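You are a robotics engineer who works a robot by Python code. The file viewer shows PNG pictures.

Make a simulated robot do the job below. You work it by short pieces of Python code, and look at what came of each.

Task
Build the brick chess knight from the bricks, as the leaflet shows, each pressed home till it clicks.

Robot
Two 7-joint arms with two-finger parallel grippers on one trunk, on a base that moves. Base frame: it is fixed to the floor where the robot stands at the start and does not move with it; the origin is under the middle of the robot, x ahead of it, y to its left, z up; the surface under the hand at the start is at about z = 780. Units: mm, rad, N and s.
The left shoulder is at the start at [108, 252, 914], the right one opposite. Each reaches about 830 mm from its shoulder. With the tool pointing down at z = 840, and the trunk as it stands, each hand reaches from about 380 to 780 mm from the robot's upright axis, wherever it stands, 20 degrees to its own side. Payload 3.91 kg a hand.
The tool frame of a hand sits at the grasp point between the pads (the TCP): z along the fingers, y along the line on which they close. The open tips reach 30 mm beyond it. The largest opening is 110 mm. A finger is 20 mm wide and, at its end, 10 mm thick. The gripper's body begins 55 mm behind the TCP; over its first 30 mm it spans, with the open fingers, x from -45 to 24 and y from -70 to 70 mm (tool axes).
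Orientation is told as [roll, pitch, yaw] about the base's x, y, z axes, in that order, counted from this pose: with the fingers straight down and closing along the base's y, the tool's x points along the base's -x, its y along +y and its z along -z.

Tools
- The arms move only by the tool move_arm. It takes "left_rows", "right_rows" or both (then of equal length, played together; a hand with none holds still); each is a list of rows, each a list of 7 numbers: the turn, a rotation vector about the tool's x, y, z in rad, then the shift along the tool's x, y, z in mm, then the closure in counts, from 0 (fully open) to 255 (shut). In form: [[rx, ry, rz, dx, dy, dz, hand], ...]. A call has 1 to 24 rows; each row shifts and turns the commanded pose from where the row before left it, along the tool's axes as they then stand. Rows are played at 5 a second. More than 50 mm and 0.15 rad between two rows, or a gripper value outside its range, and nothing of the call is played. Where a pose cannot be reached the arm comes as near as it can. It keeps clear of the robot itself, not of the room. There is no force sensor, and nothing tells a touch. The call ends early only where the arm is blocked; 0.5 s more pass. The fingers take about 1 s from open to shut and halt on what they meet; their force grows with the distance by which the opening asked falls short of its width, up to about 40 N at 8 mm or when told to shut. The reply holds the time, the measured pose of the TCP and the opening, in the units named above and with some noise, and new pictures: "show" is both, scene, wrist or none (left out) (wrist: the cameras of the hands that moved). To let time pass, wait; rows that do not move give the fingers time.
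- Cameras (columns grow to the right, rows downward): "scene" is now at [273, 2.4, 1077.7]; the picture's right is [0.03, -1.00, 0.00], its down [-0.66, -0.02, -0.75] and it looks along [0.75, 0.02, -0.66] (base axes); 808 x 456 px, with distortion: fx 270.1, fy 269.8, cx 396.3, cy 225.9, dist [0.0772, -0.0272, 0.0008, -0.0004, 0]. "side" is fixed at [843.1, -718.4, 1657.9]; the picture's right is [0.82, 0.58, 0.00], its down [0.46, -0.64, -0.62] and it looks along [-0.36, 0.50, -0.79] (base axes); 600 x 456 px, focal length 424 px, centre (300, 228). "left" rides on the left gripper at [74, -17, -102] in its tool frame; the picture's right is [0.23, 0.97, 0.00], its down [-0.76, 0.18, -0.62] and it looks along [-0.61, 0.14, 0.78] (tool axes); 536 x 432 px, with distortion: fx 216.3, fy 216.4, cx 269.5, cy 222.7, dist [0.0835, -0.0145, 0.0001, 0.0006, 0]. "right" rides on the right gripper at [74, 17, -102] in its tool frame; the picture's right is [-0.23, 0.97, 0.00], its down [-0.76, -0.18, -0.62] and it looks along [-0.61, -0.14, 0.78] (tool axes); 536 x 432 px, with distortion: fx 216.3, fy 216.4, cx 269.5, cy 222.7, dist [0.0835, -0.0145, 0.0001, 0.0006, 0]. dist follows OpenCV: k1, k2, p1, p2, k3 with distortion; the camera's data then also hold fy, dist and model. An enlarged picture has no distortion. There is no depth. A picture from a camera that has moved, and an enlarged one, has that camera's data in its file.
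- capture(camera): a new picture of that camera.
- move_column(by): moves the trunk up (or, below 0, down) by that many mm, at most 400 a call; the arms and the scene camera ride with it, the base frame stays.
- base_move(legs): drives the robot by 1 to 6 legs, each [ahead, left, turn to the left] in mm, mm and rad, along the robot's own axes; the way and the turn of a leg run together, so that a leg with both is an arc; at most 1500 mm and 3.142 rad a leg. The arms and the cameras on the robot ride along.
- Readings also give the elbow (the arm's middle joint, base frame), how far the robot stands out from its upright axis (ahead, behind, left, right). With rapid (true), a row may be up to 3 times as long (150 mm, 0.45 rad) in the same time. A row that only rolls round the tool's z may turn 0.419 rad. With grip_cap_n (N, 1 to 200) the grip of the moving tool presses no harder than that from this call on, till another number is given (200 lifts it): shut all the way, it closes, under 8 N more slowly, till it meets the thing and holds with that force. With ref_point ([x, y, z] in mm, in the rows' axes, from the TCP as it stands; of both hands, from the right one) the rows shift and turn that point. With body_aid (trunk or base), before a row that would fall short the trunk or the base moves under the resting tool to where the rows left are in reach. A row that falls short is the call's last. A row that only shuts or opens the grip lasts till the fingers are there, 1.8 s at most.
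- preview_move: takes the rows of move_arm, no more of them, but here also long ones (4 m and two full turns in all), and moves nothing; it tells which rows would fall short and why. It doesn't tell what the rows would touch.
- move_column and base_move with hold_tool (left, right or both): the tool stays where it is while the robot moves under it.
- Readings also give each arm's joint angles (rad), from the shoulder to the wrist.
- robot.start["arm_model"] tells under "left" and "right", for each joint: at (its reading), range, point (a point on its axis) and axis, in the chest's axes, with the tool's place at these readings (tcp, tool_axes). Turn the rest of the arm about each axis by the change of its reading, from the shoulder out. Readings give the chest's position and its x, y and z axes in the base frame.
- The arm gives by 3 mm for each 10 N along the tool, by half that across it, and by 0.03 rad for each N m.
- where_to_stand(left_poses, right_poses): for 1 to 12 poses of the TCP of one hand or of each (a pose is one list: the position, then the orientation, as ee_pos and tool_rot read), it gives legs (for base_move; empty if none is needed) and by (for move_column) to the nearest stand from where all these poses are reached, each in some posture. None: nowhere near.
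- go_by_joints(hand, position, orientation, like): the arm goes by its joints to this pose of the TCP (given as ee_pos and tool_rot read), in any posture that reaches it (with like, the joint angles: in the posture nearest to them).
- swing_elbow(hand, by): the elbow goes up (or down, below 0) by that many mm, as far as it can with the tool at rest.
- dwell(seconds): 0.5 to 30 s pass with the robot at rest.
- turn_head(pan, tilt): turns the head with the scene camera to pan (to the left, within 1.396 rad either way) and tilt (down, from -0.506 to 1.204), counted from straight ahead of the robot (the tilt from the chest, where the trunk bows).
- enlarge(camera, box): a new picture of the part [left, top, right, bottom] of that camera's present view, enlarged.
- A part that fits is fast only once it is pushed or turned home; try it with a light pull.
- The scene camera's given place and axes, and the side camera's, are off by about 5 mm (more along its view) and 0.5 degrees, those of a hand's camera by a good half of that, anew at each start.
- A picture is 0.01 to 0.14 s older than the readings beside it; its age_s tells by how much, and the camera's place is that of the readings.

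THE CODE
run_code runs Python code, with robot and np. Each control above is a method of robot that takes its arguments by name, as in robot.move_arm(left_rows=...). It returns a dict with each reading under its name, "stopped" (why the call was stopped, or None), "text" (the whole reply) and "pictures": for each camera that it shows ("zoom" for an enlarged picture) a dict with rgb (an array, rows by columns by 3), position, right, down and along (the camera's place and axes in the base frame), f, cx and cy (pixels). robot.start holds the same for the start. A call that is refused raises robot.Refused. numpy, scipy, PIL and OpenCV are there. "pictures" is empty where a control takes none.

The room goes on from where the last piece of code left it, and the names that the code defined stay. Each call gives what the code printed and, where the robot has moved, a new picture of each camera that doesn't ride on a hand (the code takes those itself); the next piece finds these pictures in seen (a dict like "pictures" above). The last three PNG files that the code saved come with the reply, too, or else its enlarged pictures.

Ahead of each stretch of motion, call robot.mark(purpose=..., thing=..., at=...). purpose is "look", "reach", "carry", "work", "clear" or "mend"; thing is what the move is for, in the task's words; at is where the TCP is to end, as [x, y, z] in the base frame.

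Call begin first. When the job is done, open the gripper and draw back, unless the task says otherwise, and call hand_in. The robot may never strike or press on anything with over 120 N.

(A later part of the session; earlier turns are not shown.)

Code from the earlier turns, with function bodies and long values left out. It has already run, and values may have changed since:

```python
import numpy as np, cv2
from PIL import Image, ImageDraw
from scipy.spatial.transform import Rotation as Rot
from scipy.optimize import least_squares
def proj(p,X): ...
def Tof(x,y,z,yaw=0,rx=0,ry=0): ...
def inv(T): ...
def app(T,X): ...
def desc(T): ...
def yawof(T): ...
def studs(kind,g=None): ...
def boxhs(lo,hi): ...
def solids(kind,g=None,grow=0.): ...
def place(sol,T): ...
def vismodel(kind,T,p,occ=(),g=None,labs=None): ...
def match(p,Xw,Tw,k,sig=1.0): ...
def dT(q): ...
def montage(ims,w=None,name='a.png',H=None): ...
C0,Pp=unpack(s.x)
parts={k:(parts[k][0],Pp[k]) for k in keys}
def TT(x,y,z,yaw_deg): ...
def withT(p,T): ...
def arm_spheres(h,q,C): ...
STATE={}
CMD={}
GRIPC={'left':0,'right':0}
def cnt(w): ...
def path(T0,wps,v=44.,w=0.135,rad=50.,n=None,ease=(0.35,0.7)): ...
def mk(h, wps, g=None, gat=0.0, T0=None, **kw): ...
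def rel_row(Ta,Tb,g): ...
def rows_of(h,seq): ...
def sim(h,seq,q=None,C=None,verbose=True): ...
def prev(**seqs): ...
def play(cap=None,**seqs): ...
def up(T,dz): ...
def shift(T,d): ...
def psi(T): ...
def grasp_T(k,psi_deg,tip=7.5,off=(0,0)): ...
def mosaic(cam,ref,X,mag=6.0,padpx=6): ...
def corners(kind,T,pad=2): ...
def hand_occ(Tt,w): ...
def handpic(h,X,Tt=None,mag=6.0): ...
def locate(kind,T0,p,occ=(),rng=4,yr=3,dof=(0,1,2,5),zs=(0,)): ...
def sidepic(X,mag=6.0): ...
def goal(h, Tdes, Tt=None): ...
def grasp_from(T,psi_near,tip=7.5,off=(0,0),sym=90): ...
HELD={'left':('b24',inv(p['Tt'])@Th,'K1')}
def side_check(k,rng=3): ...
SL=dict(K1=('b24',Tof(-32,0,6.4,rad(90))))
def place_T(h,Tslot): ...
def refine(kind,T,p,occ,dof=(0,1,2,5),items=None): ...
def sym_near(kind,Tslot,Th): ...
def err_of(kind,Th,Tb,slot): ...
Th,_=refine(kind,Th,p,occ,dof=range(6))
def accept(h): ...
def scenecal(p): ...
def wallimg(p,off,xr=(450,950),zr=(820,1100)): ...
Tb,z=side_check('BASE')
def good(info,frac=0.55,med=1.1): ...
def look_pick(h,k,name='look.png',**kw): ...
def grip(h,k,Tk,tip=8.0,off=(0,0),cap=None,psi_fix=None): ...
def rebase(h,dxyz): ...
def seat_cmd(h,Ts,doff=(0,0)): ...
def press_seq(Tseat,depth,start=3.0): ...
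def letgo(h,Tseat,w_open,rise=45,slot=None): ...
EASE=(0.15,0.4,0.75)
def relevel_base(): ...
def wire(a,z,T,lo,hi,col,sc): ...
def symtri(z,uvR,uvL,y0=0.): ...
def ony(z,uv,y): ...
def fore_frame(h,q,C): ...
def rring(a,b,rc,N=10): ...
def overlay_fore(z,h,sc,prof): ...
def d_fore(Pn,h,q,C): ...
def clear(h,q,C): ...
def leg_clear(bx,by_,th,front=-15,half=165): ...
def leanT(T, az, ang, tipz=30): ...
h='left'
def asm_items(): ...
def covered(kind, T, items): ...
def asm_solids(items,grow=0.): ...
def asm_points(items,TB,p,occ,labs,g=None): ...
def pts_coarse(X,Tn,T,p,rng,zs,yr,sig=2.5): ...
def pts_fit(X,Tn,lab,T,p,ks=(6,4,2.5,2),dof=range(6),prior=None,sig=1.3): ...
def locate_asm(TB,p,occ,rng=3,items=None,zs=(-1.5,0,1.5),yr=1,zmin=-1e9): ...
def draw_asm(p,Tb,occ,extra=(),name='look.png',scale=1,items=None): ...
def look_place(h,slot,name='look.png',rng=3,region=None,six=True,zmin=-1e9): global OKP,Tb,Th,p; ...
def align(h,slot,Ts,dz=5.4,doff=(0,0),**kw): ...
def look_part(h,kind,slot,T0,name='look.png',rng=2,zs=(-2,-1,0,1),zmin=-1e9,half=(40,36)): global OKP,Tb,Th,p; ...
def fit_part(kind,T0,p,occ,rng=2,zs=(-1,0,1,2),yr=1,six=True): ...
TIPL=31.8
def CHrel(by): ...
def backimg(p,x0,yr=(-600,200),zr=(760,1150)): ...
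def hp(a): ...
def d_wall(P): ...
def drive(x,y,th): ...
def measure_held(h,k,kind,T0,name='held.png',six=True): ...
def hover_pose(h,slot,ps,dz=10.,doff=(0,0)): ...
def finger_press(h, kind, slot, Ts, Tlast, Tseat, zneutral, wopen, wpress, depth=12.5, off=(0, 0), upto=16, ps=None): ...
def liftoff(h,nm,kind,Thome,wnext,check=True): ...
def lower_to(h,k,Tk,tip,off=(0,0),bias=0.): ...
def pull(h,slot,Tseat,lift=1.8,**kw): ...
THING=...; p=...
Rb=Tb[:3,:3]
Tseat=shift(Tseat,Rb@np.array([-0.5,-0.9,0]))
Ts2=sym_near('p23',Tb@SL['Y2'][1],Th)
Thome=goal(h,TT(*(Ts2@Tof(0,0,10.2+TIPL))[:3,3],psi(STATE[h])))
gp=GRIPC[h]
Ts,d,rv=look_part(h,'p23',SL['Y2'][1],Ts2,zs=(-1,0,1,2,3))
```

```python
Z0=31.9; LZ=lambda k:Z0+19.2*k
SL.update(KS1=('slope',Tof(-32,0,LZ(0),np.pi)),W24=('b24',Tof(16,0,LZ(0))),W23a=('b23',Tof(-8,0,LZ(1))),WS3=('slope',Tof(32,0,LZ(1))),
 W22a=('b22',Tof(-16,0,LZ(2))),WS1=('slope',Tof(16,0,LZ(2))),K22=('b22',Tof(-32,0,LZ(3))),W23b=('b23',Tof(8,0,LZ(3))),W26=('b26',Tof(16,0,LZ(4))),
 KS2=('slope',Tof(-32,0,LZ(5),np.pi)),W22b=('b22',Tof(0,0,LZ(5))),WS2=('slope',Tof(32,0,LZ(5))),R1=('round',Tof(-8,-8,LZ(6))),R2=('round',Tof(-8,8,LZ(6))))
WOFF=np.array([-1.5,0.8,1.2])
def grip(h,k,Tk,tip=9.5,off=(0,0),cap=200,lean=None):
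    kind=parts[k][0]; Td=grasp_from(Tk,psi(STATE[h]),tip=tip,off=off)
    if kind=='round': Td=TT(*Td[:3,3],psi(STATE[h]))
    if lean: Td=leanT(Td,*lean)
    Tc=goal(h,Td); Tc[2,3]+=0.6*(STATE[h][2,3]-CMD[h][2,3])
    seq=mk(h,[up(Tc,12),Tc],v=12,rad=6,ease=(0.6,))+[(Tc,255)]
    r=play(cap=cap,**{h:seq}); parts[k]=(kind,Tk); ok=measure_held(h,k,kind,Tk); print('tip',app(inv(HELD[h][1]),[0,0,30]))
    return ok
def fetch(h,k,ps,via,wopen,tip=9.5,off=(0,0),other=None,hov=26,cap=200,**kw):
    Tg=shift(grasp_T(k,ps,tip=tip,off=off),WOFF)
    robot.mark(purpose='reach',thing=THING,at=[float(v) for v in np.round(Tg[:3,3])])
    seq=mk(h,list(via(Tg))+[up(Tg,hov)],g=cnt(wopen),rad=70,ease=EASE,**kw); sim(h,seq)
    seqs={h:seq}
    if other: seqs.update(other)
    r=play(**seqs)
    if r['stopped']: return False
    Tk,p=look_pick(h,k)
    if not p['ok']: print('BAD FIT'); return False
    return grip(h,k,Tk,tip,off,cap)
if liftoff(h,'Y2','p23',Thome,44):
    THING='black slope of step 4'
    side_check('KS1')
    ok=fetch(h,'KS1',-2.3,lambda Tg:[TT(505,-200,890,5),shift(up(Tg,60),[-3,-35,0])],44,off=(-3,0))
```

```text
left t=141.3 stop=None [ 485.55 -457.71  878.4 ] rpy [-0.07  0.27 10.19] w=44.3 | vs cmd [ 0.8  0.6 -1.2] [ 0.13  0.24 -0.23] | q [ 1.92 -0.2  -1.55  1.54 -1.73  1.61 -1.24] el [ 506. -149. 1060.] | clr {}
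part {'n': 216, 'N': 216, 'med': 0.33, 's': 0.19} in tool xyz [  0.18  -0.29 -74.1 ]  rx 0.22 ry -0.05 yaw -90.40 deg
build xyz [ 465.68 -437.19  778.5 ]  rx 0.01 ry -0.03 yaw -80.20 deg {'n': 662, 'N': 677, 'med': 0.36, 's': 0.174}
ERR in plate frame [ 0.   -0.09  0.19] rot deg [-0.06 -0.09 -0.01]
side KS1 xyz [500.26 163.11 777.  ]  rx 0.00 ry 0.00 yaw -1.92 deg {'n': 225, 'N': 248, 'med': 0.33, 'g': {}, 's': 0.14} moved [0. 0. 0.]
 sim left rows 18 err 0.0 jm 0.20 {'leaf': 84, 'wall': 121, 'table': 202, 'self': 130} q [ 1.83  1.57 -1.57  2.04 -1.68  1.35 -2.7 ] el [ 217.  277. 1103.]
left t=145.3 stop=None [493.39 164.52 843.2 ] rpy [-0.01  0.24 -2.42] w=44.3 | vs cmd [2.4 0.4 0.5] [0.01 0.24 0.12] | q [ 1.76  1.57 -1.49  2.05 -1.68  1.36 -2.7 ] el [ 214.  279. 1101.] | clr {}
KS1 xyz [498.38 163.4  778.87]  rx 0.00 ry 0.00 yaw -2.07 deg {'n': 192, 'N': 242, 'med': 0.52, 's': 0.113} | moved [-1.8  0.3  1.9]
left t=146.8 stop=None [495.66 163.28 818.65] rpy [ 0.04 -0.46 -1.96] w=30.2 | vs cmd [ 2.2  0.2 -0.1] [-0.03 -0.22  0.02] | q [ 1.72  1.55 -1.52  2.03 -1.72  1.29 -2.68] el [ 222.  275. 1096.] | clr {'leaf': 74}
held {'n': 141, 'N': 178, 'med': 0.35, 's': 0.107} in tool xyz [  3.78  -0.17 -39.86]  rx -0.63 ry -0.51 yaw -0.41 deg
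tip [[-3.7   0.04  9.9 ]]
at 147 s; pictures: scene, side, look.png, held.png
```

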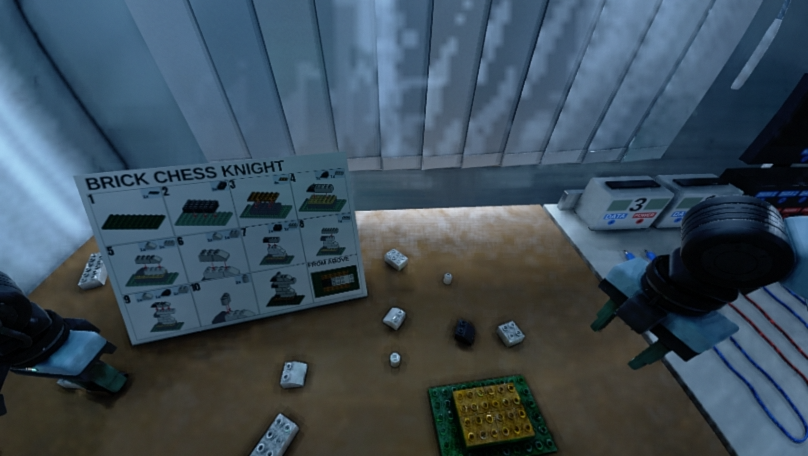

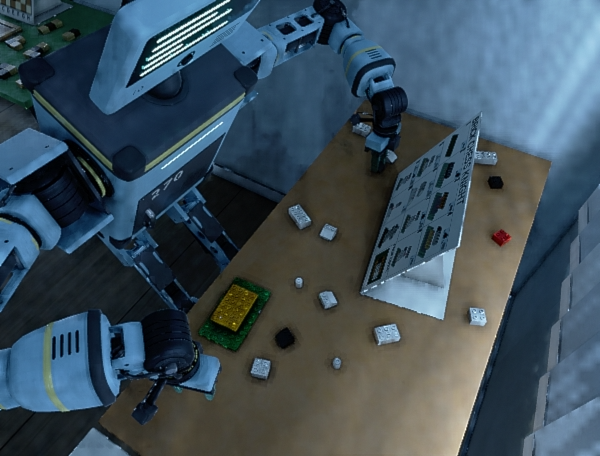

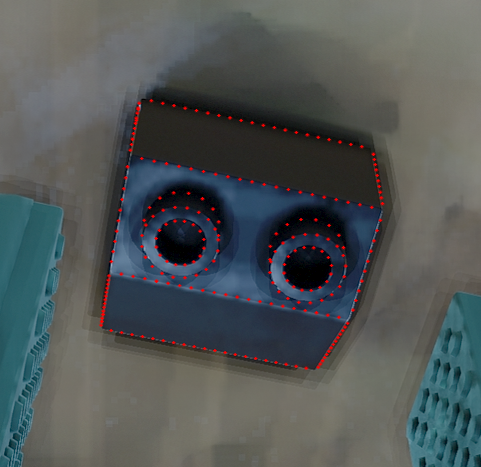

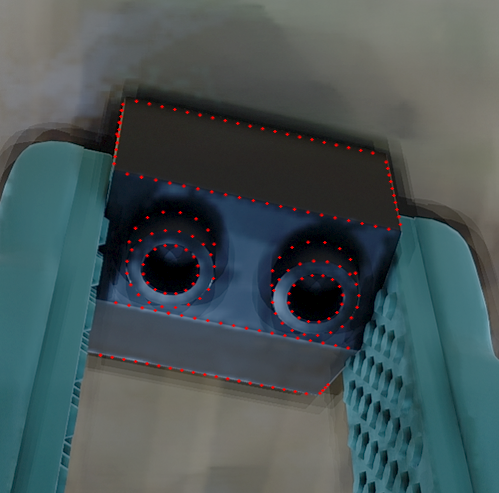

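```python
def small(kind): return len(studs(kind))<=4
def retrack(h,f=0.35):
    # the tracked command drifts with reading noise; ease it toward the measured pose (free air only)
    D=inv(CMD[h])@STATE[h]; q=np.r_[D[:3,3]*[1,1,0.5],Rot.from_matrix(D[:3,:3]).as_rotvec()]*f; CMD[h]=CMD[h]@dT(q)
def deliver(h,k,ps,via,doff=(0,0),depth=10,dz=10,other=None,press=True,zmin=-1e9,**kw):
    global Ts,d,rv,Tseat
    kind=HELD[h][0]; slot=SL[k][1]; six=not small(kind)
    big=np.array(doff)*3.0; Tp=hover_pose(h,slot,ps,dz=dz,doff=big); T0=CMD[h]
    seq=mk(h,list(via(T0,Tp))+[Tp],rad=55,ease=EASE,**kw); sim(h,seq)
    robot.mark(purpose='carry',thing=THING,at=[float(v) for v in np.round(hover_pose(h,slot,ps,dz=0)[:3,3])])
    seqs={h:seq}
    if other: seqs.update(other)
    r=play(**seqs)
    if r['stopped']: return False
    retrack(h)
    Ts,d,rv=look_place(h,slot,six=six,zmin=zmin)
    if not(OKP and np.abs(d[:2]-big).max()<4 and np.abs(rv).max()<1.6): print('CHECK'); return False
    Ts,d,rv=align(h,slot,Ts,dz=5.4,doff=np.array(doff)*0.5,six=six,zmin=zmin)
    if not(OKP and np.abs(d[:2]).max()<1.3 and np.abs(rv).max()<1.0 and d[2]>3.9): print('CHECK'); return False
    if not press: return True
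    return push(h,k,depth,np.array(doff)*0.08,zmin)
def push(h,k,depth,doff=(0,0),zmin=-1e9):
    global Ts,d,rv,Tseat
    accept(h); Tseat=seat_cmd(h,Ts,doff)
    robot.mark(purpose='work',thing=THING,at=[float(v) for v in np.round(Tseat[:3,3])])
    r=play(**{h:[(up(Tseat,5.0),255)]+press_seq(Tseat,depth,3)})
    Ts,d,rv=look_place(h,SL[k][1],rng=1.5,six=HELD[h][0]!='round',zmin=zmin)
    return OKP and abs(d[2])<0.5 and np.abs(d[:2]).max()<0.6
retrack(h,0.6)
Tlev=STATE[h]@HELD[h][1]; measure_held(h,'KS1','slope',Tof(*Tlev[:3,3],yawof(Tlev)),six=False)
ok=deliver(h,'KS1',99,lambda T0,Tp:[shift(T0,[0,-10,65]),TT(505,-200,900,62),shift(up(Tp,40),[8,25,0])],depth=10)
print(ok)
```

```text
held {'n': 139, 'N': 195, 'med': 0.57, 's': 0.101} in tool xyz [  3.18   0.04 -39.4 ]  rx -0.04 ry 0.46 yaw 0.38 deg
 sim left rows 20 err 0.0 jm 0.21 {'leaf': 75, 'wall': 121, 'table': 183, 'self': 105} q [ 1.82 -0.06 -1.53  1.77 -1.81  1.69  0.41] el [ 507. -106. 1024.]
left t=151.3 stop=None [ 461.24 -409.8   860.68] rpy [ 0.19 -0.51 99.41] w=30.2 | vs cmd [ 0.8 -0.3 -0.7] [-0.15 -0.05  0.02] | q [ 1.86 -0.07 -1.57  1.76 -1.77  1.63  0.41] el [ 510. -104. 1042.] | clr {}
held {'n': 117, 'N': 178, 'med': 0.47, 's': 0.105} slip xyz [ 0.14 -0.02 -0.5 ]  rx 0.00 ry 0.00 yaw -0.49 deg
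build xyz [ 464.91 -437.05  779.06]  rx 0.06 ry 0.02 yaw -80.21 deg {'n': 560, 'N': 618, 'med': 0.53, 's': 0.136}
ERR in plate frame [0.85 0.93 9.84] rot deg [-0.22  0.04 -0.49]
left t=151.8 stop=None [ 461.15 -409.47  855.71] rpy [ 0.29 -0.57 99.88] w=30.2 | vs cmd [ 1.  -1.1 -0.1] [-0.42 -0.13  0.03] | q [ 1.85 -0.06 -1.58  1.77 -1.78  1.63  0.42] el [ 509. -105. 1040.] | clr {}
held {'n': 120, 'N': 178, 'med': 0.45, 's': 0.092} slip xyz [-0.45 -0.08  1.09]  rx 0.00 ry 0.00 yaw 0.18 deg
build xyz [ 464.98 -437.26  777.78]  rx -0.04 ry 0.09 yaw -80.22 deg {'n': 562, 'N': 608, 'med': 0.38, 's': 0.151}
ERR in plate frame [0.65 0.78 7.21] rot deg [-0.21  0.02  0.17]
left t=153.2 stop=None [ 458.87 -407.39  853.69] rpy [-0.29  0.2  99.75] w=30.2 | vs cmd [ -0.9  -0.2 -15.2] [-0.05  0.61 -0.01] | q [ 1.84 -0.06 -1.58  1.78 -1.8   1.62  0.43] el [ 509. -103. 1035.] | clr {}
held {'n': 142, 'N': 179, 'med': 0.46, 's': 0.101} slip xyz [ 0.08 -0.03  0.26]  rx 0.35 ry -0.63 yaw -0.32 deg
build xyz [ 464.29 -436.59  778.33]  rx 0.06 ry 0.04 yaw -80.27 deg {'n': 580, 'N': 647, 'med': 0.54, 's': 0.139}
ERR in plate frame [-0.55 -0.08  4.89] rot deg [-0.07 -0.06 -0.24]
False
at 153 s; pictures: scene, side, held.png, look.png
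```

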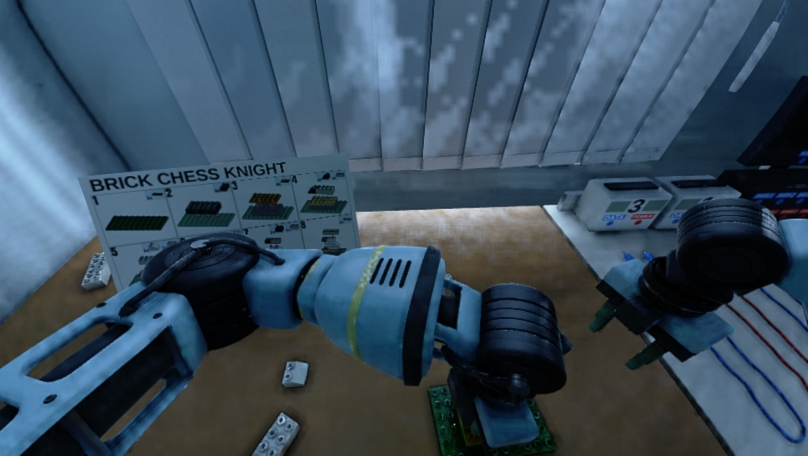

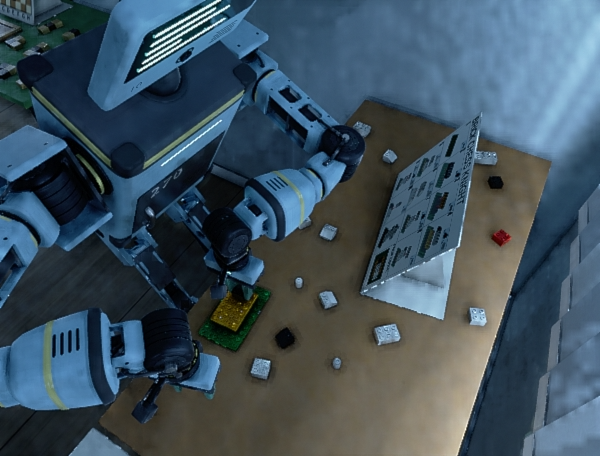

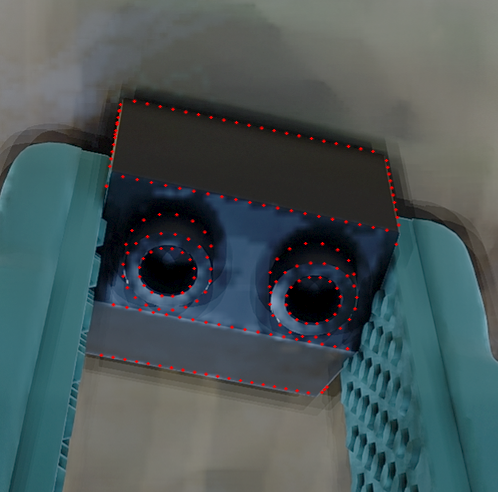

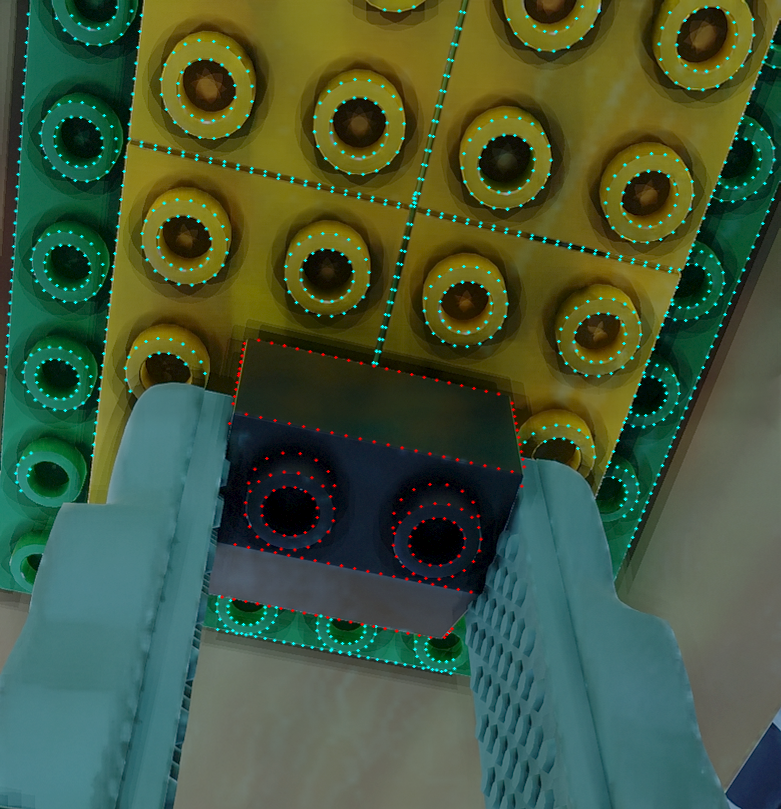

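```python
lib10 = r'''
def arm_occ(h):
    # rough solids of hand, wrist and forearm, for views from outside
    Tt=STATE[h]; w=STATE[h+'w']; S=[]
    for s in(-1,1):
        for (y0,y1,z0,z1,xx) in((w/2-1,w/2+12.5,-60,33,12),(w/2,w/2+19,-60,9,12.5)):
            ys=sorted([s*y0,s*y1]); S.append(boxhs([-xx,ys[0],z0],[xx,ys[1],z1]))
    S+=[boxhs([-26,-68,-112],[26,68,-53]),boxhs([-49,-22,-118],[0,22,-58]),boxhs([-46,-46,-232],[46,46,-100])]
    cy=17 if h=='right' else -17
    S+=[boxhs([58,cy-24,-136],[104,cy+24,-86]),boxhs([20,min(0,cy)-13,-155],[90,max(0,cy)+13,-108])]
    out=place(S,Tt); W,ax,a6,b6,F,P=fore_frame(h,STATE[h+'q'],STATE['C']); Tf=np.eye(4); Tf[:3,:3]=np.c_[a6,b6,ax]; Tf[:3,3]=W
    return out+place([boxhs([-60,-60,-340],[60,60,-60]),boxhs([-40,-40,-60],[40,40,0])],Tf)
def outer_view(cam,X,mag=6.0):
    raw=robot.capture(camera=cam)['pictures'][cam]; ref=withT(raw,C0['side']) if cam=='side' else scenecal(raw)
    return mosaic(cam,ref,X,mag,padpx=2)
def multi_fit(kind,E,views,dof=(0,1,2,5),ks=(3,2.5,2),labs=(0,1,3,4,5)):
    # E: part in the build's frame; views: (picture, build pose in that picture's world, occluders, weight)
    dof=list(dof)
    for k in ks:
        M=[]
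        for p,TB,occ,wt in views:
            X,Tn,lab,v=vismodel(kind,TB@E,p,list(occ)+place(asm_solids(asm_items()),TB),labs=labs)
            if v.sum()<3: continue
            m,n,w=match(p,app(TB@E,X[v]),Tn[v]@(TB@E)[:3,:3].T,k,1.1); M.append((p,TB,X[v],m,n,w*wt))
        def res(z):
            q=np.zeros(6); q[dof]=z; q[3:]/=30; E1=E@dT(q)
            return np.concatenate([w*((proj(p,app(TB@E1,X))-m)*n).sum(1) for p,TB,X,m,n,w in M])
        s=least_squares(res,np.zeros(len(dof)),loss='cauchy',f_scale=0.6); q=np.zeros(6); q[dof]=s.x; q[3:]/=30; E=E@dT(q)
    return E,[int((m[5]>0.2).sum()) for m in M]
def outer_build(cam,kind,E,TB,half=45):
    X=app(TB@Tof(*E[:3,3]),[[x,y,z] for x in(-half,half) for y in(-half,half) for z in(-30,20)])
    z=outer_view(cam,X); occ=arm_occ('left')+arm_occ('right')
    T,info=locate_asm(TB,z,occ+place(solids(kind,grow=1.5),TB@E),rng=4,zs=(0,),yr=0)
    return z,T,occ,info
'''
open('lib10.py','w').write(lib10); exec(lib10)
E=inv(Tb)@Th; E=Tof(*E[:3,3],yawof(E)); hv=(p,Tb,hand_occ(p['Tt'],p['w']),1.0); views=[hv]; ims=[]
for cam in('side','scene'):
    z,T,occ,info=outer_build(cam,'slope',E,Tb); print(cam,desc(T),info); views.append((z,T,occ,1.5))
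E2,n=multi_fit('slope',E,views,ks=(5,3,2.5,2)); print(n,'err',E2[:3,3]-SL['KS1'][1][:3,3],np.degrees(yawof(E2)))
E3,n=multi_fit('slope',E,views[:2],ks=(5,3,2.5,2)); print(n,'err',E3[:3,3]-SL['KS1'][1][:3,3],np.degrees(yawof(E3)))
for z,T,occ,_ in views[1:]: ims.append(draw_asm(z,T,occ,[('slope',T@E2)],name=None,scale=2))
montage(ims,name='a.png',H=912)
```

```text
side xyz [ 466.07 -439.45  779.33]  rx 0.10 ry -0.22 yaw -80.22 deg {'n': 810, 'N': 867, 'med': 0.24, 's': 0.127}
scene xyz [ 465.33 -437.98  776.99]  rx -0.05 ry 0.17 yaw -80.33 deg {'n': 312, 'N': 323, 'med': 0.29, 's': 0.151}
[156, 64, 23] err [-0.94 -0.16  4.33] 179.9809224909044
[164, 63] err [-0.73 -0.08  4.66] 179.69421175616736
at 153 s; pictures: none, as the robot has not moved
```

```python
def look_place2(h,slot,name='look.png',rng=2,zmin=-1e9,free_z=True,outer=('side','scene'),tilt=False):
    # hand camera for the build; the held part from all cameras (free_z) or with its known depth in the hand
    global Th,Tb,p,OKP
    Tt=STATE[h]; kind,Tin,nm=HELD[h]; TB=parts['BASE'][1]
    X=app(TB@Tof(*slot[:3,3]),[[x,y,0] for x in(-40,40) for y in(-36,36)])
    p=handpic(h,np.vstack([corners(kind,Tt@Tin,6),X])); occ=hand_occ(Tt,p['w']); T0=Tt@Tin
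    Tb,i2=locate_asm(TB,p,occ+place(solids(kind,grow=1.0),T0),rng=rng,zmin=zmin); OKP=good(i2,0.5)
    E=inv(Tb)@T0; views=[(p,Tb,occ,1.0)]; ims=[]
    for cam in(outer if free_z else ()):
        try:
            z,T,oc,info=outer_build(cam,kind,E,Tb)
            if info['n']>120 and info['med']<0.6: views.append((z,T,oc,1.8))
        except Exception as e: pass
    dof=[0,1]+([2] if free_z else [])+([3,4] if tilt else [])+([5] if kind!='round' else [])
    E,n=multi_fit(kind,E,views,dof=dof,ks=(4,3,2.5,2)); Th=Tb@E
    Ts,d,rv=err_of(kind,Th,Tb,slot); print('build',desc(Tb),i2,'| part pts',n,'slip',np.round((inv(T0)@Th)[:3,3],2)); print('ERR in plate frame',d,'rot deg',rv)
    ims=[draw_asm(z,T,oc,[(kind,T@E)],name=None,scale=1 if i==0 else 1.5) for i,(z,T,oc,_) in enumerate(views[:2])]
    montage(ims,name=name,H=720)
    return Ts,d,rv
E2[2,3]=SL['KS1'][1][2,3]+4.25; E2[0,3]=-32.97; Th=Tb@E2; accept(h); Ts=Tb@SL['KS1'][1]
robot.mark(purpose='mend',thing=THING,at=[460,-408,849])
Tseat2=shift(Tseat,Tb[:3,:3]@np.array([1.0,0.15,0])); Tseat2[2,3]=Tseat[2,3]+0.8
play(left=[(up(Tseat,-3),255),(up(Tseat,3),255),(up(Tseat,6.6),255),(up(Tseat2,5.8),255)])
Ts,d,rv=look_place2(h,SL['KS1'][1],free_z=False)
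```

```text
left t=154.3 stop=None [ 459.31 -409.08  854.98] rpy [-0.29 -0.5  99.85] w=30.1 | vs cmd [-0.  -0.1  0.1] [-0.05 -0.09 -0.11] | q [ 1.85 -0.07 -1.58  1.77 -1.79  1.63  0.43] el [ 512. -107. 1037.] | clr {}
build xyz [ 464.72 -436.96  778.01]  rx 0.10 ry 0.12 yaw -80.29 deg {'n': 556, 'N': 613, 'med': 0.5, 's': 0.142} | part pts [154] slip [ 0.02 -0.03 -0.  ]
ERR in plate frame [-0.21 -0.34  5.86] rot deg [-0.04  0.62 -0.08]
at 154 s; pictures: scene, side, look.png
```

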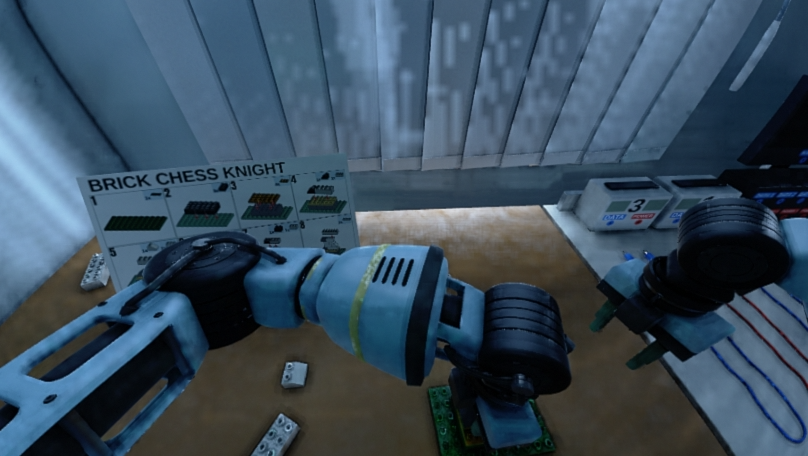

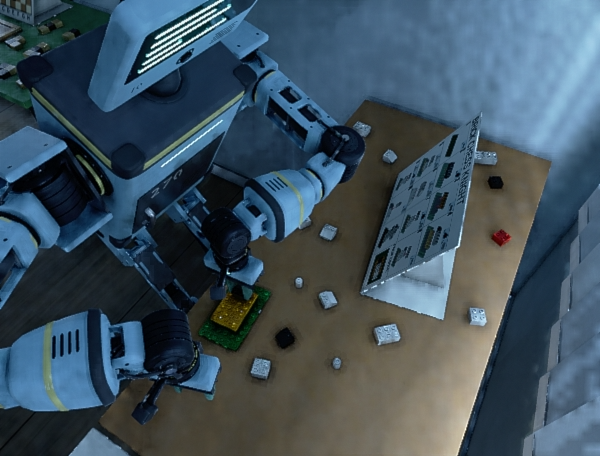

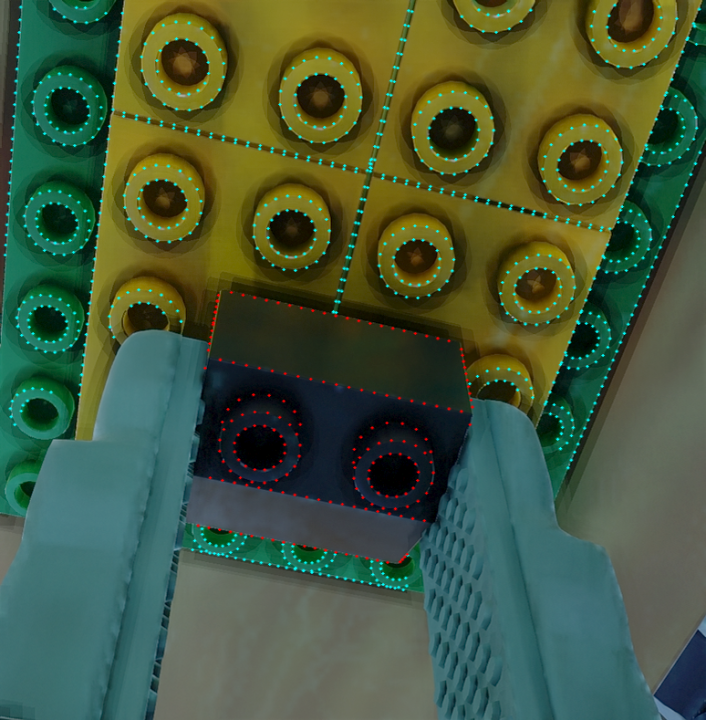

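```python
def seat_cmd(h,Ts,doff=(0,0),tiltgain=1.0):
    Tin=HELD[h][1]; Tcur=STATE[h]@Tin
    Tt_=shift(Ts,parts['BASE'][1][:3,:3]@np.array([doff[0],doff[1],0]))
    rv_=Rot.from_matrix(Tt_[:3,:3]@Tcur[:3,:3].T).as_rotvec(); rv_[:2]*=tiltgain
    Tt_[:3,:3]=Rot.from_rotvec(rv_).as_matrix()@Tcur[:3,:3]
    return goal(h,Tt_@inv(Tin))
def touch(h,k,doff=(0,0),zmin=-1e9,z=0.8):
    global Ts,d,rv,Tseat
    accept(h); Tseat=seat_cmd(h,Ts,doff,tiltgain=0.4)
    robot.mark(purpose='work',thing=THING,at=[float(v) for v in np.round(Tseat[:3,3])])
    play(**{h:[(up(Tseat,zz),255) for zz in(5.0,3.5,2.0,z)]})
    Ts,d,rv=look_place2(h,SL[k][1],free_z=False,zmin=zmin,rng=1.5)
    return OKP and d[2]<3.65 and np.abs(d[:2]).max()<0.55
def press(h,k,depth,zmin=-1e9):
    global Ts,d,rv
    accept(h); play(**{h:press_seq(Tseat,depth,-1.5)[0:1]+[s for s in press_seq(Tseat,depth,-1.5)[2:]]})
    Ts,d,rv=look_place2(h,SL[k][1],free_z=False,zmin=zmin,rng=1.5)
    return OKP and abs(d[2])<0.55 and np.abs(d[:2]).max()<0.6
ok=touch(h,'KS1'); print(ok)
if ok: ok=press(h,'KS1',10); print(ok)
```

```text
left t=155.3 stop=None [ 460.69 -408.32  853.76] rpy [-0.12  0.04 99.9 ] w=30.1 | vs cmd [-0.6 -1.3 -3.8] [-0.23  0.21 -0.08] | q [ 1.85 -0.06 -1.58  1.77 -1.8   1.62  0.43] el [ 515. -103. 1039.] | clr {}
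build xyz [ 464.99 -436.8   778.37]  rx 0.06 ry -0.07 yaw -80.18 deg {'n': 563, 'N': 616, 'med': 0.52, 's': 0.129} | part pts [156] slip [0.   0.01 0.  ]
ERR in plate frame [-0.12  0.76  4.35] rot deg [-0.17  0.26 -0.13]
False
at 155 s; pictures: scene, side, look.png
```

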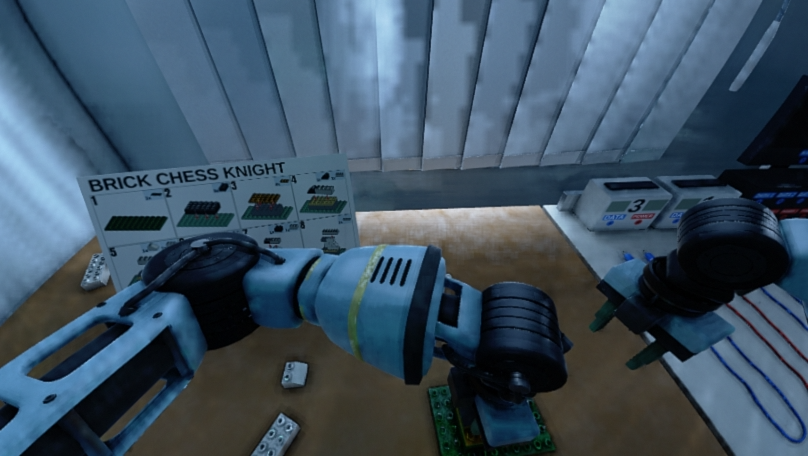

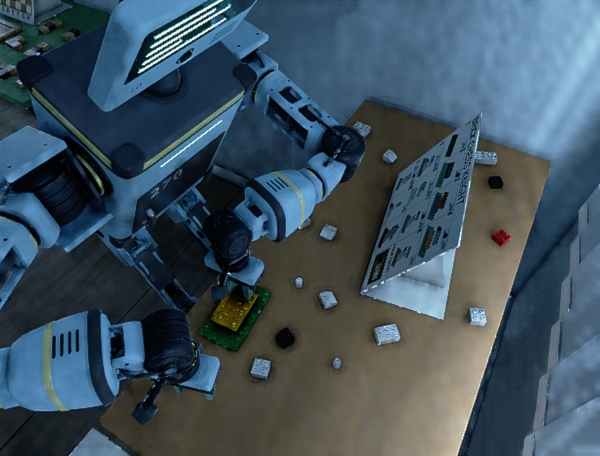

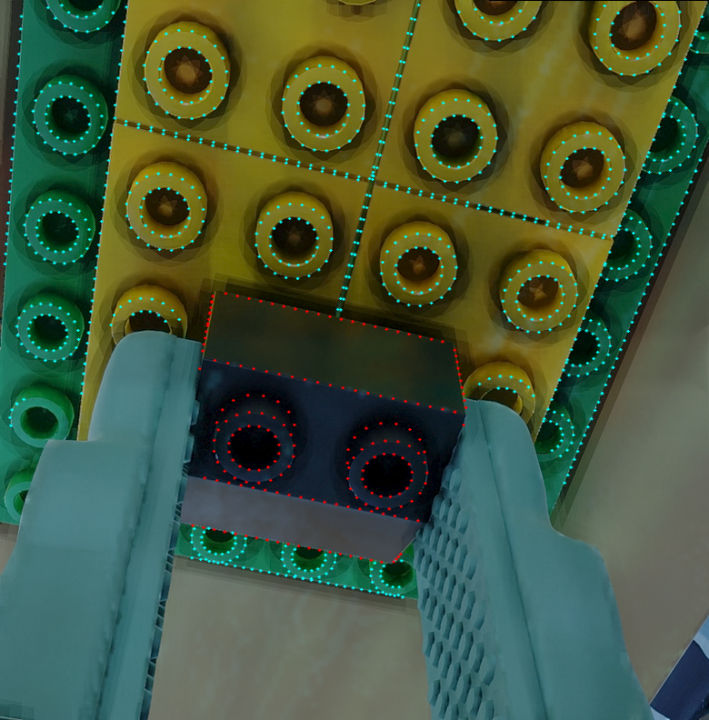

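```python
def slide(h,k,zmin=-1e9,z=0.8,gain=1.35):
    global Ts,d,rv,Tseat
    accept(h); T1=shift(Tseat,Tb[:3,:3]@np.r_[-gain*d[:2],0])
    play(**{h:[(up(Tseat,3.0),255),(up(T1,3.0),255),(up(T1,2.0),255),(up(T1,z),255)]}); Tseat=T1
    Ts,d,rv=look_place2(h,SL[k][1],free_z=False,zmin=zmin,rng=1.5)
    return OKP and d[2]<3.65 and np.abs(d[:2]).max()<0.55
ok=slide(h,'KS1'); print(ok)
if ok: ok=press(h,'KS1',10); print(ok)
```

```text
left t=156.2 stop=None [ 459.33 -407.99  853.36] rpy [-0.32  0.1  99.82] w=30.1 | vs cmd [-1.3 -1.  -3.4] [-0.04  0.27  0.  ] | q [ 1.85 -0.06 -1.58  1.78 -1.8   1.62  0.43] el [ 510. -100. 1036.] | clr {}
build xyz [ 464.44 -436.42  778.85]  rx 0.13 ry 0.03 yaw -80.33 deg {'n': 570, 'N': 620, 'med': 0.54, 's': 0.142} | part pts [164] slip [-0.01 -0.   -0.  ]
ERR in plate frame [-0.23  0.06  3.41] rot deg [-0.05  0.1  -0.04]
True
left t=157.2 stop=None [ 458.95 -409.19  849.55] rpy [-0.45 -0.2  99.76] w=30.1 | vs cmd [ -0.2  -0.5 -10.4] [ 0.1  -0.03  0.06] | q [ 1.84 -0.07 -1.59  1.77 -1.81  1.62  0.43] el [ 507. -107. 1033.] | clr {}
build xyz [ 464.06 -437.32  778.13]  rx 0.10 ry 0.08 yaw -80.38 deg {'n': 544, 'N': 611, 'med': 0.49, 's': 0.14} | part pts [161] slip [ 0.01 -0.01 -0.  ]
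ERR in plate frame [-0.18  0.06  0.31] rot deg [ 0.11  0.35 -0.11]
True
at 157 s; pictures: scene, side, look.png
```

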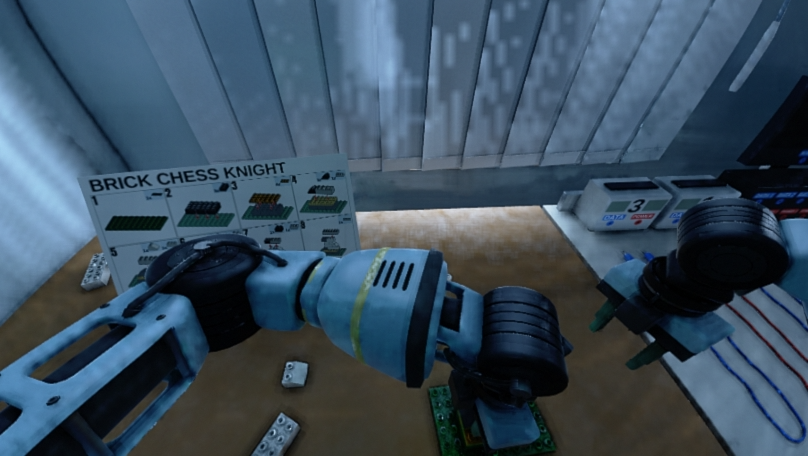

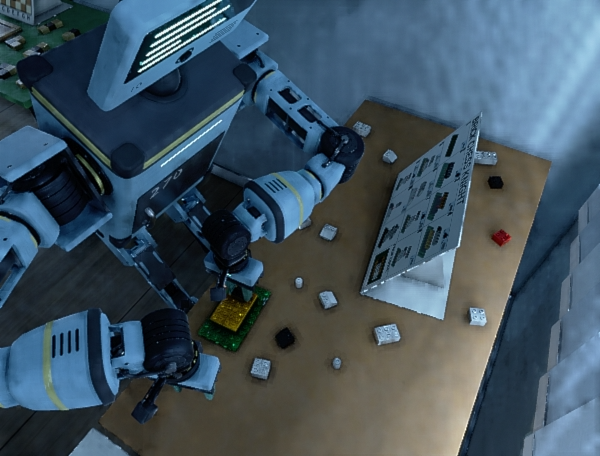

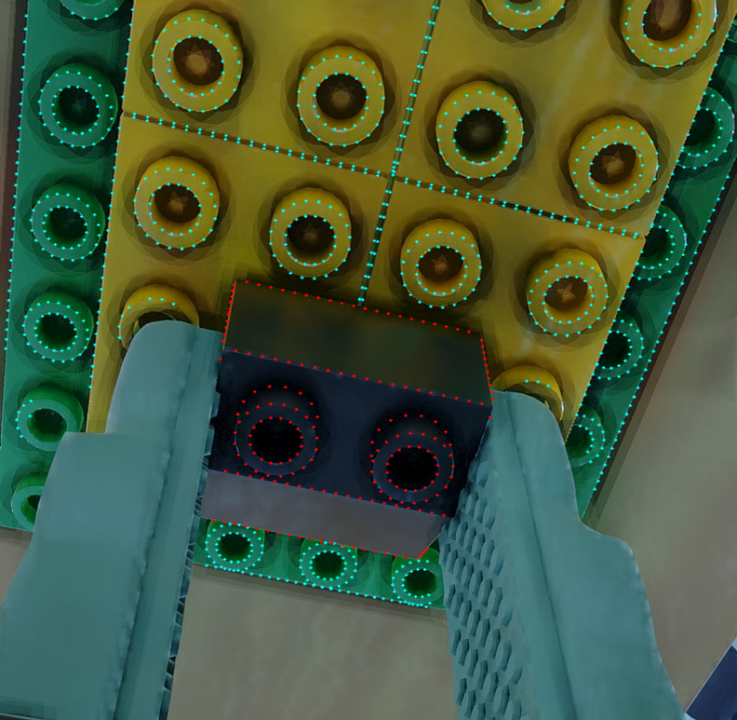

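```python
def pull(h,k,lift=1.8,zmin=-1e9):
    global Ts,d,rv
    accept(h); z0=CMD[h][2,3]-Tseat[2,3]; d0=d[2]; zb=Tb[2,3]
    play(**{h:[(up(Tseat,z0*0.4),255),(up(Tseat,0),255),(up(Tseat,lift+d0),255)]})
    Ts,d,rv=look_place2(h,SL[k][1],free_z=False,zmin=zmin); print('plate rose %.1f, gap change %.2f'%(Tb[2,3]-zb,d[2]-d0))
    return OKP and abs(d[2]-d0)<0.35
def arms_gap(sl,sr):
    Ql=sim('left',sl); Qr=sim('right',sr); n=max(len(Ql),len(Qr)); Ql+=[Ql[-1]]*(n-len(Ql)); Qr+=[Qr[-1]]*(n-len(Qr)); o=[]
    for a,b in zip(Ql,Qr):
        A=arm_spheres('left',a,STATE['C'])[0]; B=arm_spheres('right',b,STATE['C'])[0]
        o.append(int((np.linalg.norm(A[:,None,:3]-B[None,:,:3],axis=2)-A[:,None,3]-B[None,:,3]).min()))
    print(' arms gap',min(o)); return min(o)
def hold(h,n): return [(CMD[h].copy(),GRIPC[h])]*n
ok=pull(h,'KS1')
if ok:
    letgo(h,Tseat,44,rise=35); relevel_base(); retrack(h)
    for k in('W24','W23a'): side_check(k)
    TgL=shift(grasp_T('W23a',181.6,tip=9.5),WOFF); TgR=shift(grasp_T('W24',154.5,tip=9.5),WOFF)
    sl=mk('left',[TT(500,-200,900,120),TT(490,100,895,155),shift(up(TgL,60),[20,-20,0]),up(TgL,26)],g=cnt(46),rad=70,ease=EASE)
    sr=hold('right',4)+mk('right',[TT(490,-420,915,130),shift(up(TgR,60),[10,-35,0]),up(TgR,26)],g=cnt(46),rad=70,ease=EASE)
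    arms_gap(sl,sr); prev(left=sl,right=sr)
```

```text
left t=158.1 stop=None [ 459.6  -408.43  851.1 ] rpy [-0.19  0.01 99.88] w=30.1 | vs cmd [-0.8 -1.2  0.2] [-0.16  0.17 -0.06] | q [ 1.84 -0.06 -1.59  1.78 -1.8   1.62  0.43] el [ 512. -103. 1032.] | clr {}
build xyz [ 464.53 -436.92  779.79]  rx -0.14 ry -0.22 yaw -80.25 deg {'n': 592, 'N': 633, 'med': 0.44, 's': 0.158} | part pts [156] slip [ 0.04 -0.   -0.  ]
ERR in plate frame [-0.22  0.05  0.35] rot deg [ 0.1   0.45 -0.1 ]
plate rose 1.7, gap change 0.04
left t=159.8 stop=None [ 459.93 -409.22  884.51] rpy [-0.21  0.   99.93] w=44.2 | vs cmd [ 0.  -1.4 -0.5] [-0.14  0.17 -0.11] | q [ 1.89 -0.07 -1.53  1.79 -1.74  1.66  0.45] el [ 514. -107. 1051.] | clr {}
side W24 xyz [ 422.9  -129.27  777.  ]  rx 0.00 ry 0.00 yaw -25.50 deg {'n': 222, 'N': 570, 'med': 0.27, 'g': {}, 's': 0.095} moved [ 0.1 -0.   0. ]
side W23a xyz [373.49 282.46 777.  ]  rx 0.00 ry 0.00 yaw 1.79 deg {'n': 309, 'N': 437, 'med': 0.4, 'g': {}, 's': 0.146} moved [ 0. -0.  0.]
 sim left rows 21 err 0.0 jm 0.18 {'leaf': 118, 'wall': 113, 'table': 202, 'self': 105} q [ 1.72  1.99 -1.6   2.02 -1.59  1.19  0.05] el [  86.  261. 1148.]
 sim right rows 20 err 0.0 jm 0.06 {'leaf': 195, 'wall': 465, 'table': 202, 'self': 87} q [ 2.07 -0.34 -1.8   1.57  1.57 -1.34 -0.79] el [ 493. -421. 1103.]
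 arms gap 89
 preview: every row is in reach
at 160 s; pictures: scene, side, look.png
```

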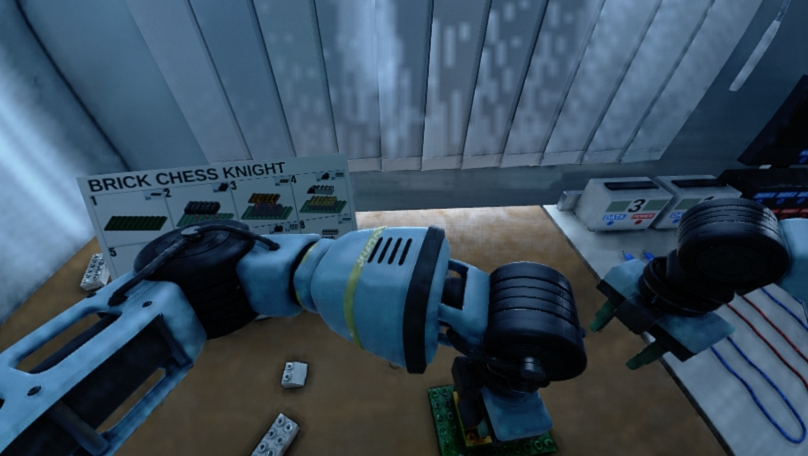

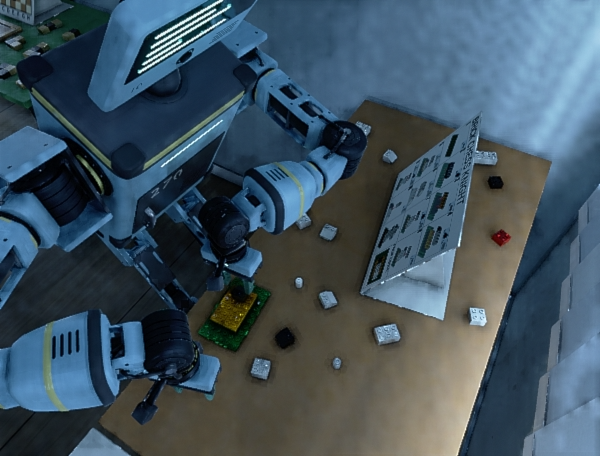

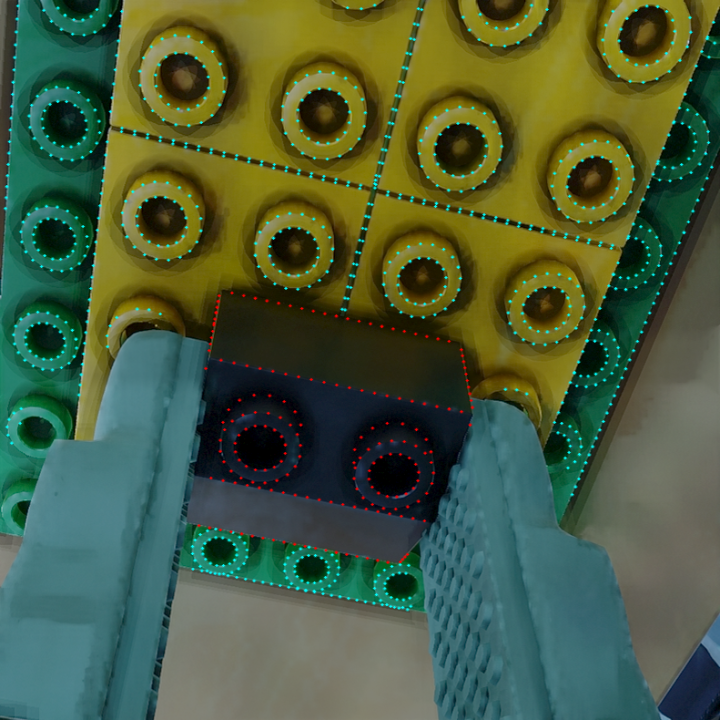

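```python
import inspect
a=robot.capture(camera='scene')['pictures']['scene']; b=robot.capture(camera='side')['pictures']['side']
Image.fromarray(a['rgb']).resize((1616,912)).save('a.png'); Image.fromarray(b['rgb']).resize((1200,912)).save('b.png')
for k in ['W24','W23a','WS3']: side_check(k)
```

```text
side W24 xyz [ 422.9  -129.25  777.  ]  rx 0.00 ry 0.00 yaw -25.57 deg {'n': 220, 'N': 570, 'med': 0.27, 'g': {}, 's': 0.095} moved [0.1 0.  0. ]
side W23a xyz [373.49 282.46 777.  ]  rx 0.00 ry 0.00 yaw 1.79 deg {'n': 309, 'N': 437, 'med': 0.4, 'g': {}, 's': 0.146} moved [ 0. -0.  0.]
side WS3 xyz [509.08 219.3  777.  ]  rx 0.00 ry 0.00 yaw -0.16 deg {'n': 228, 'N': 248, 'med': 0.28, 'g': {}, 's': 0.212} moved [-0.1  0.1  0. ]
at 160 s; pictures: a.png, b.png
```

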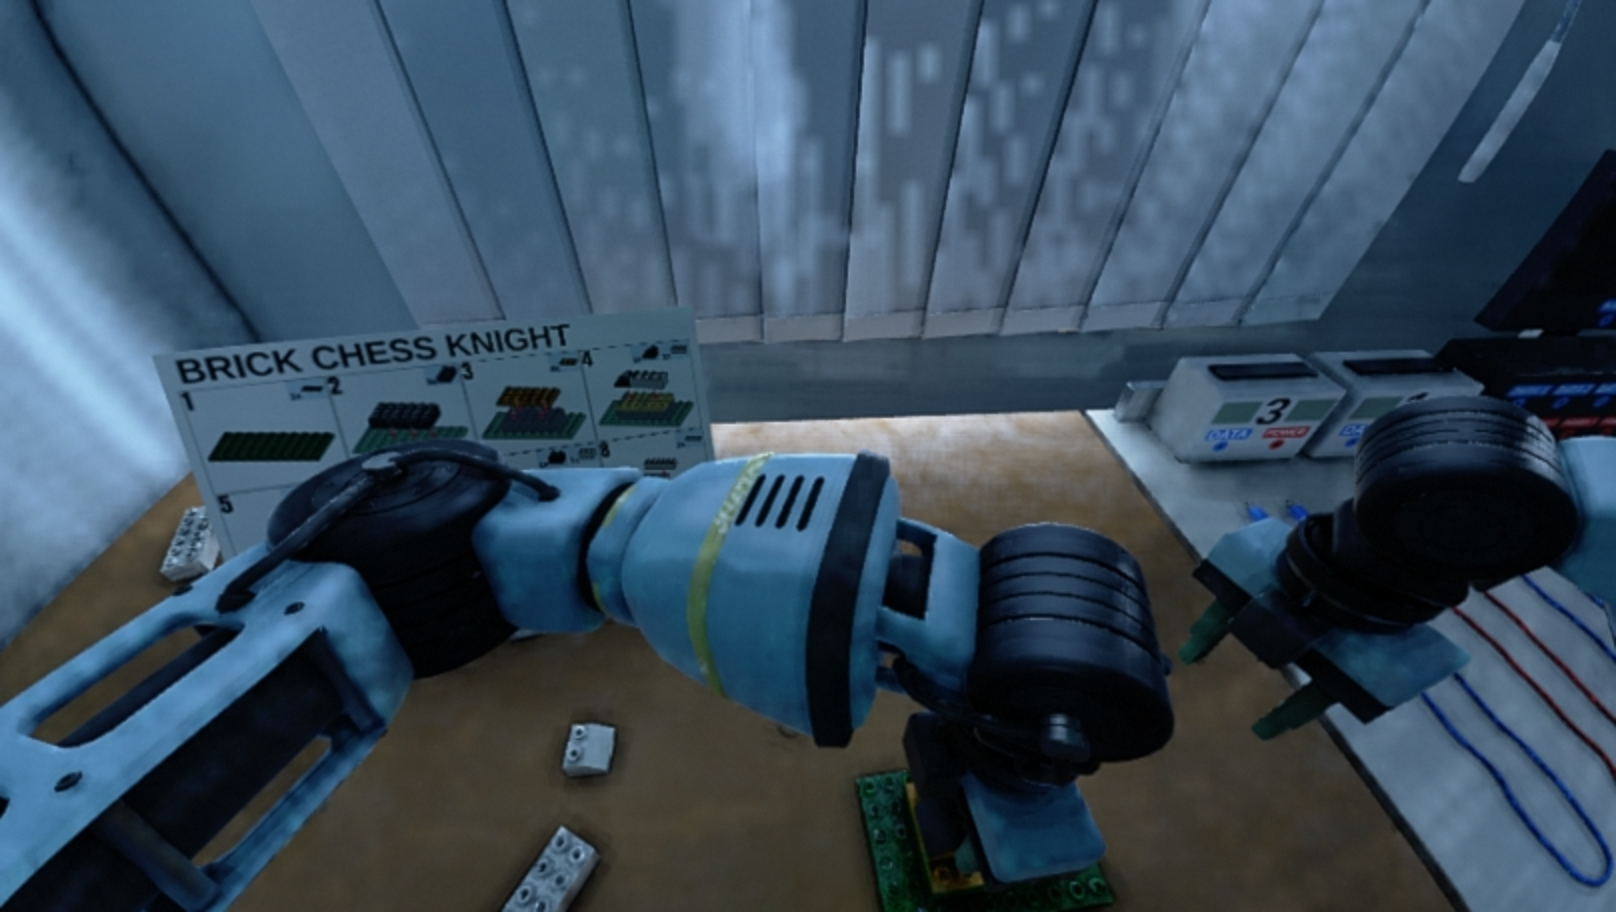

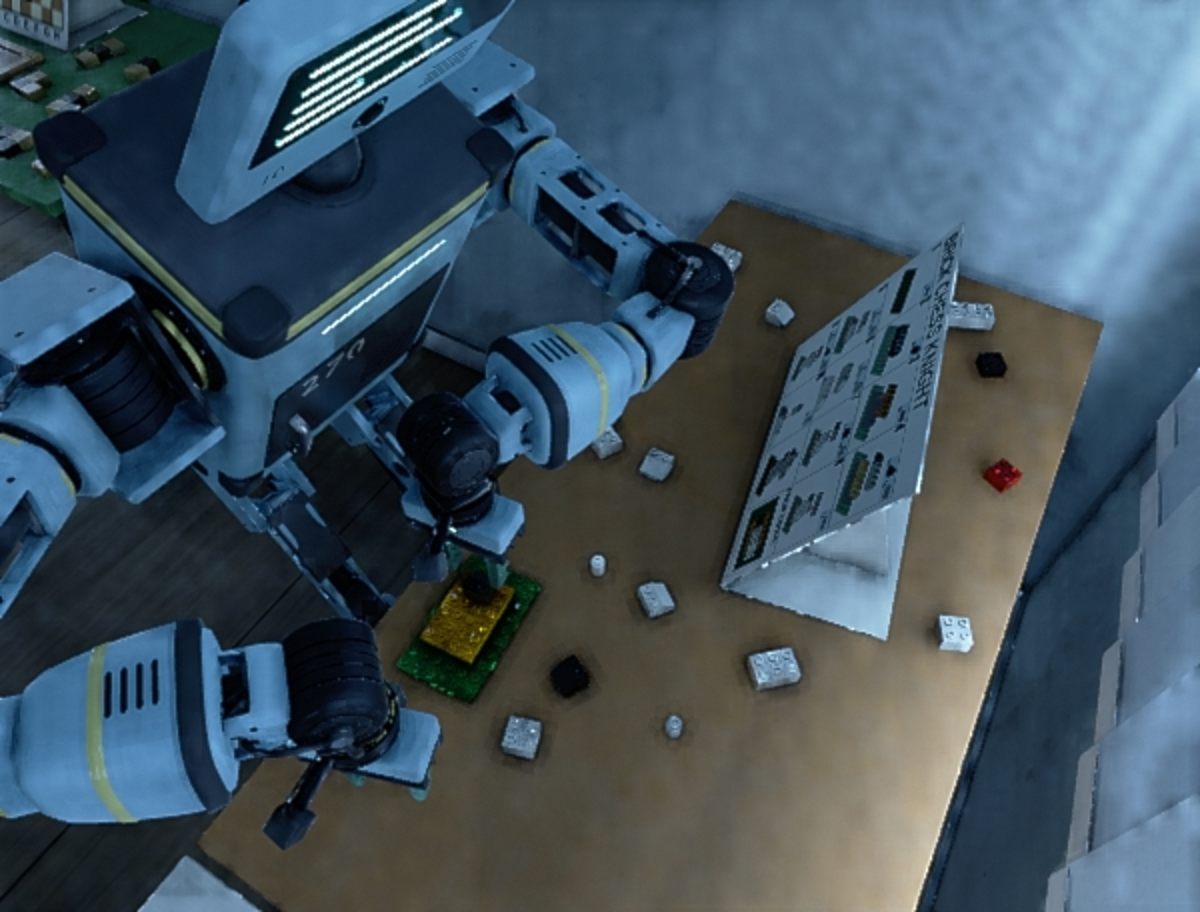

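```python
g_=arms_gap(sl,sr)
assert g_>15
THING='white 2x4 brick'
Tg=shift(grasp_T('W24',154.5,tip=9.5),WOFF)
robot.mark(purpose='reach',thing=THING,at=[float(v) for v in np.round(Tg[:3,3])])
r=play(left=sl,right=sr)
Tk,p=look_pick('right','W24'); print(p['ok'])
```

```text
sim left rows 21 err 0.0 jm 0.18 {'leaf': 118, 'wall': 113, 'table': 202, 'self': 105} q [ 1.72  1.99 -1.6   2.02 -1.59  1.19  0.05] el [  86.  261. 1148.]
 sim right rows 20 err 0.0 jm 0.06 {'leaf': 195, 'wall': 465, 'table': 202, 'self': 87} q [ 2.07 -0.34 -1.8   1.57  1.57 -1.34 -0.79] el [ 493. -421. 1103.]
 arms gap 89
left t=165.2 stop=None [371.81 283.9  843.13] rpy [  -0.1     0.01 -178.33] w=46.1 | vs cmd [-0.1 -0.6  0.6] [ 0.1   0.01 -0.07] | q [ 1.74  2.   -1.59  2.02 -1.59  1.21  0.05] el [  86.  259. 1141.] | clr {}
right t=165.2 stop=None [ 421.02 -127.82  844.04] rpy [  0.09   0.08 154.47] w=46.4 | vs cmd [-0.5 -0.5 -0.3] [-0.09  0.08  0.03] | q [ 1.82 -0.31 -1.61  1.57  1.32 -1.62 -0.82] el [ 485. -428. 1027.] | clr {}
W24 xyz [ 421.27 -128.48  778.77]  rx 0.00 ry 0.00 yaw -25.49 deg {'n': 511, 'N': 567, 'med': 0.36, 's': 0.161} | moved [-1.5  0.8  1.8]
True
at 165 s; pictures: scene, side, look.png
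```

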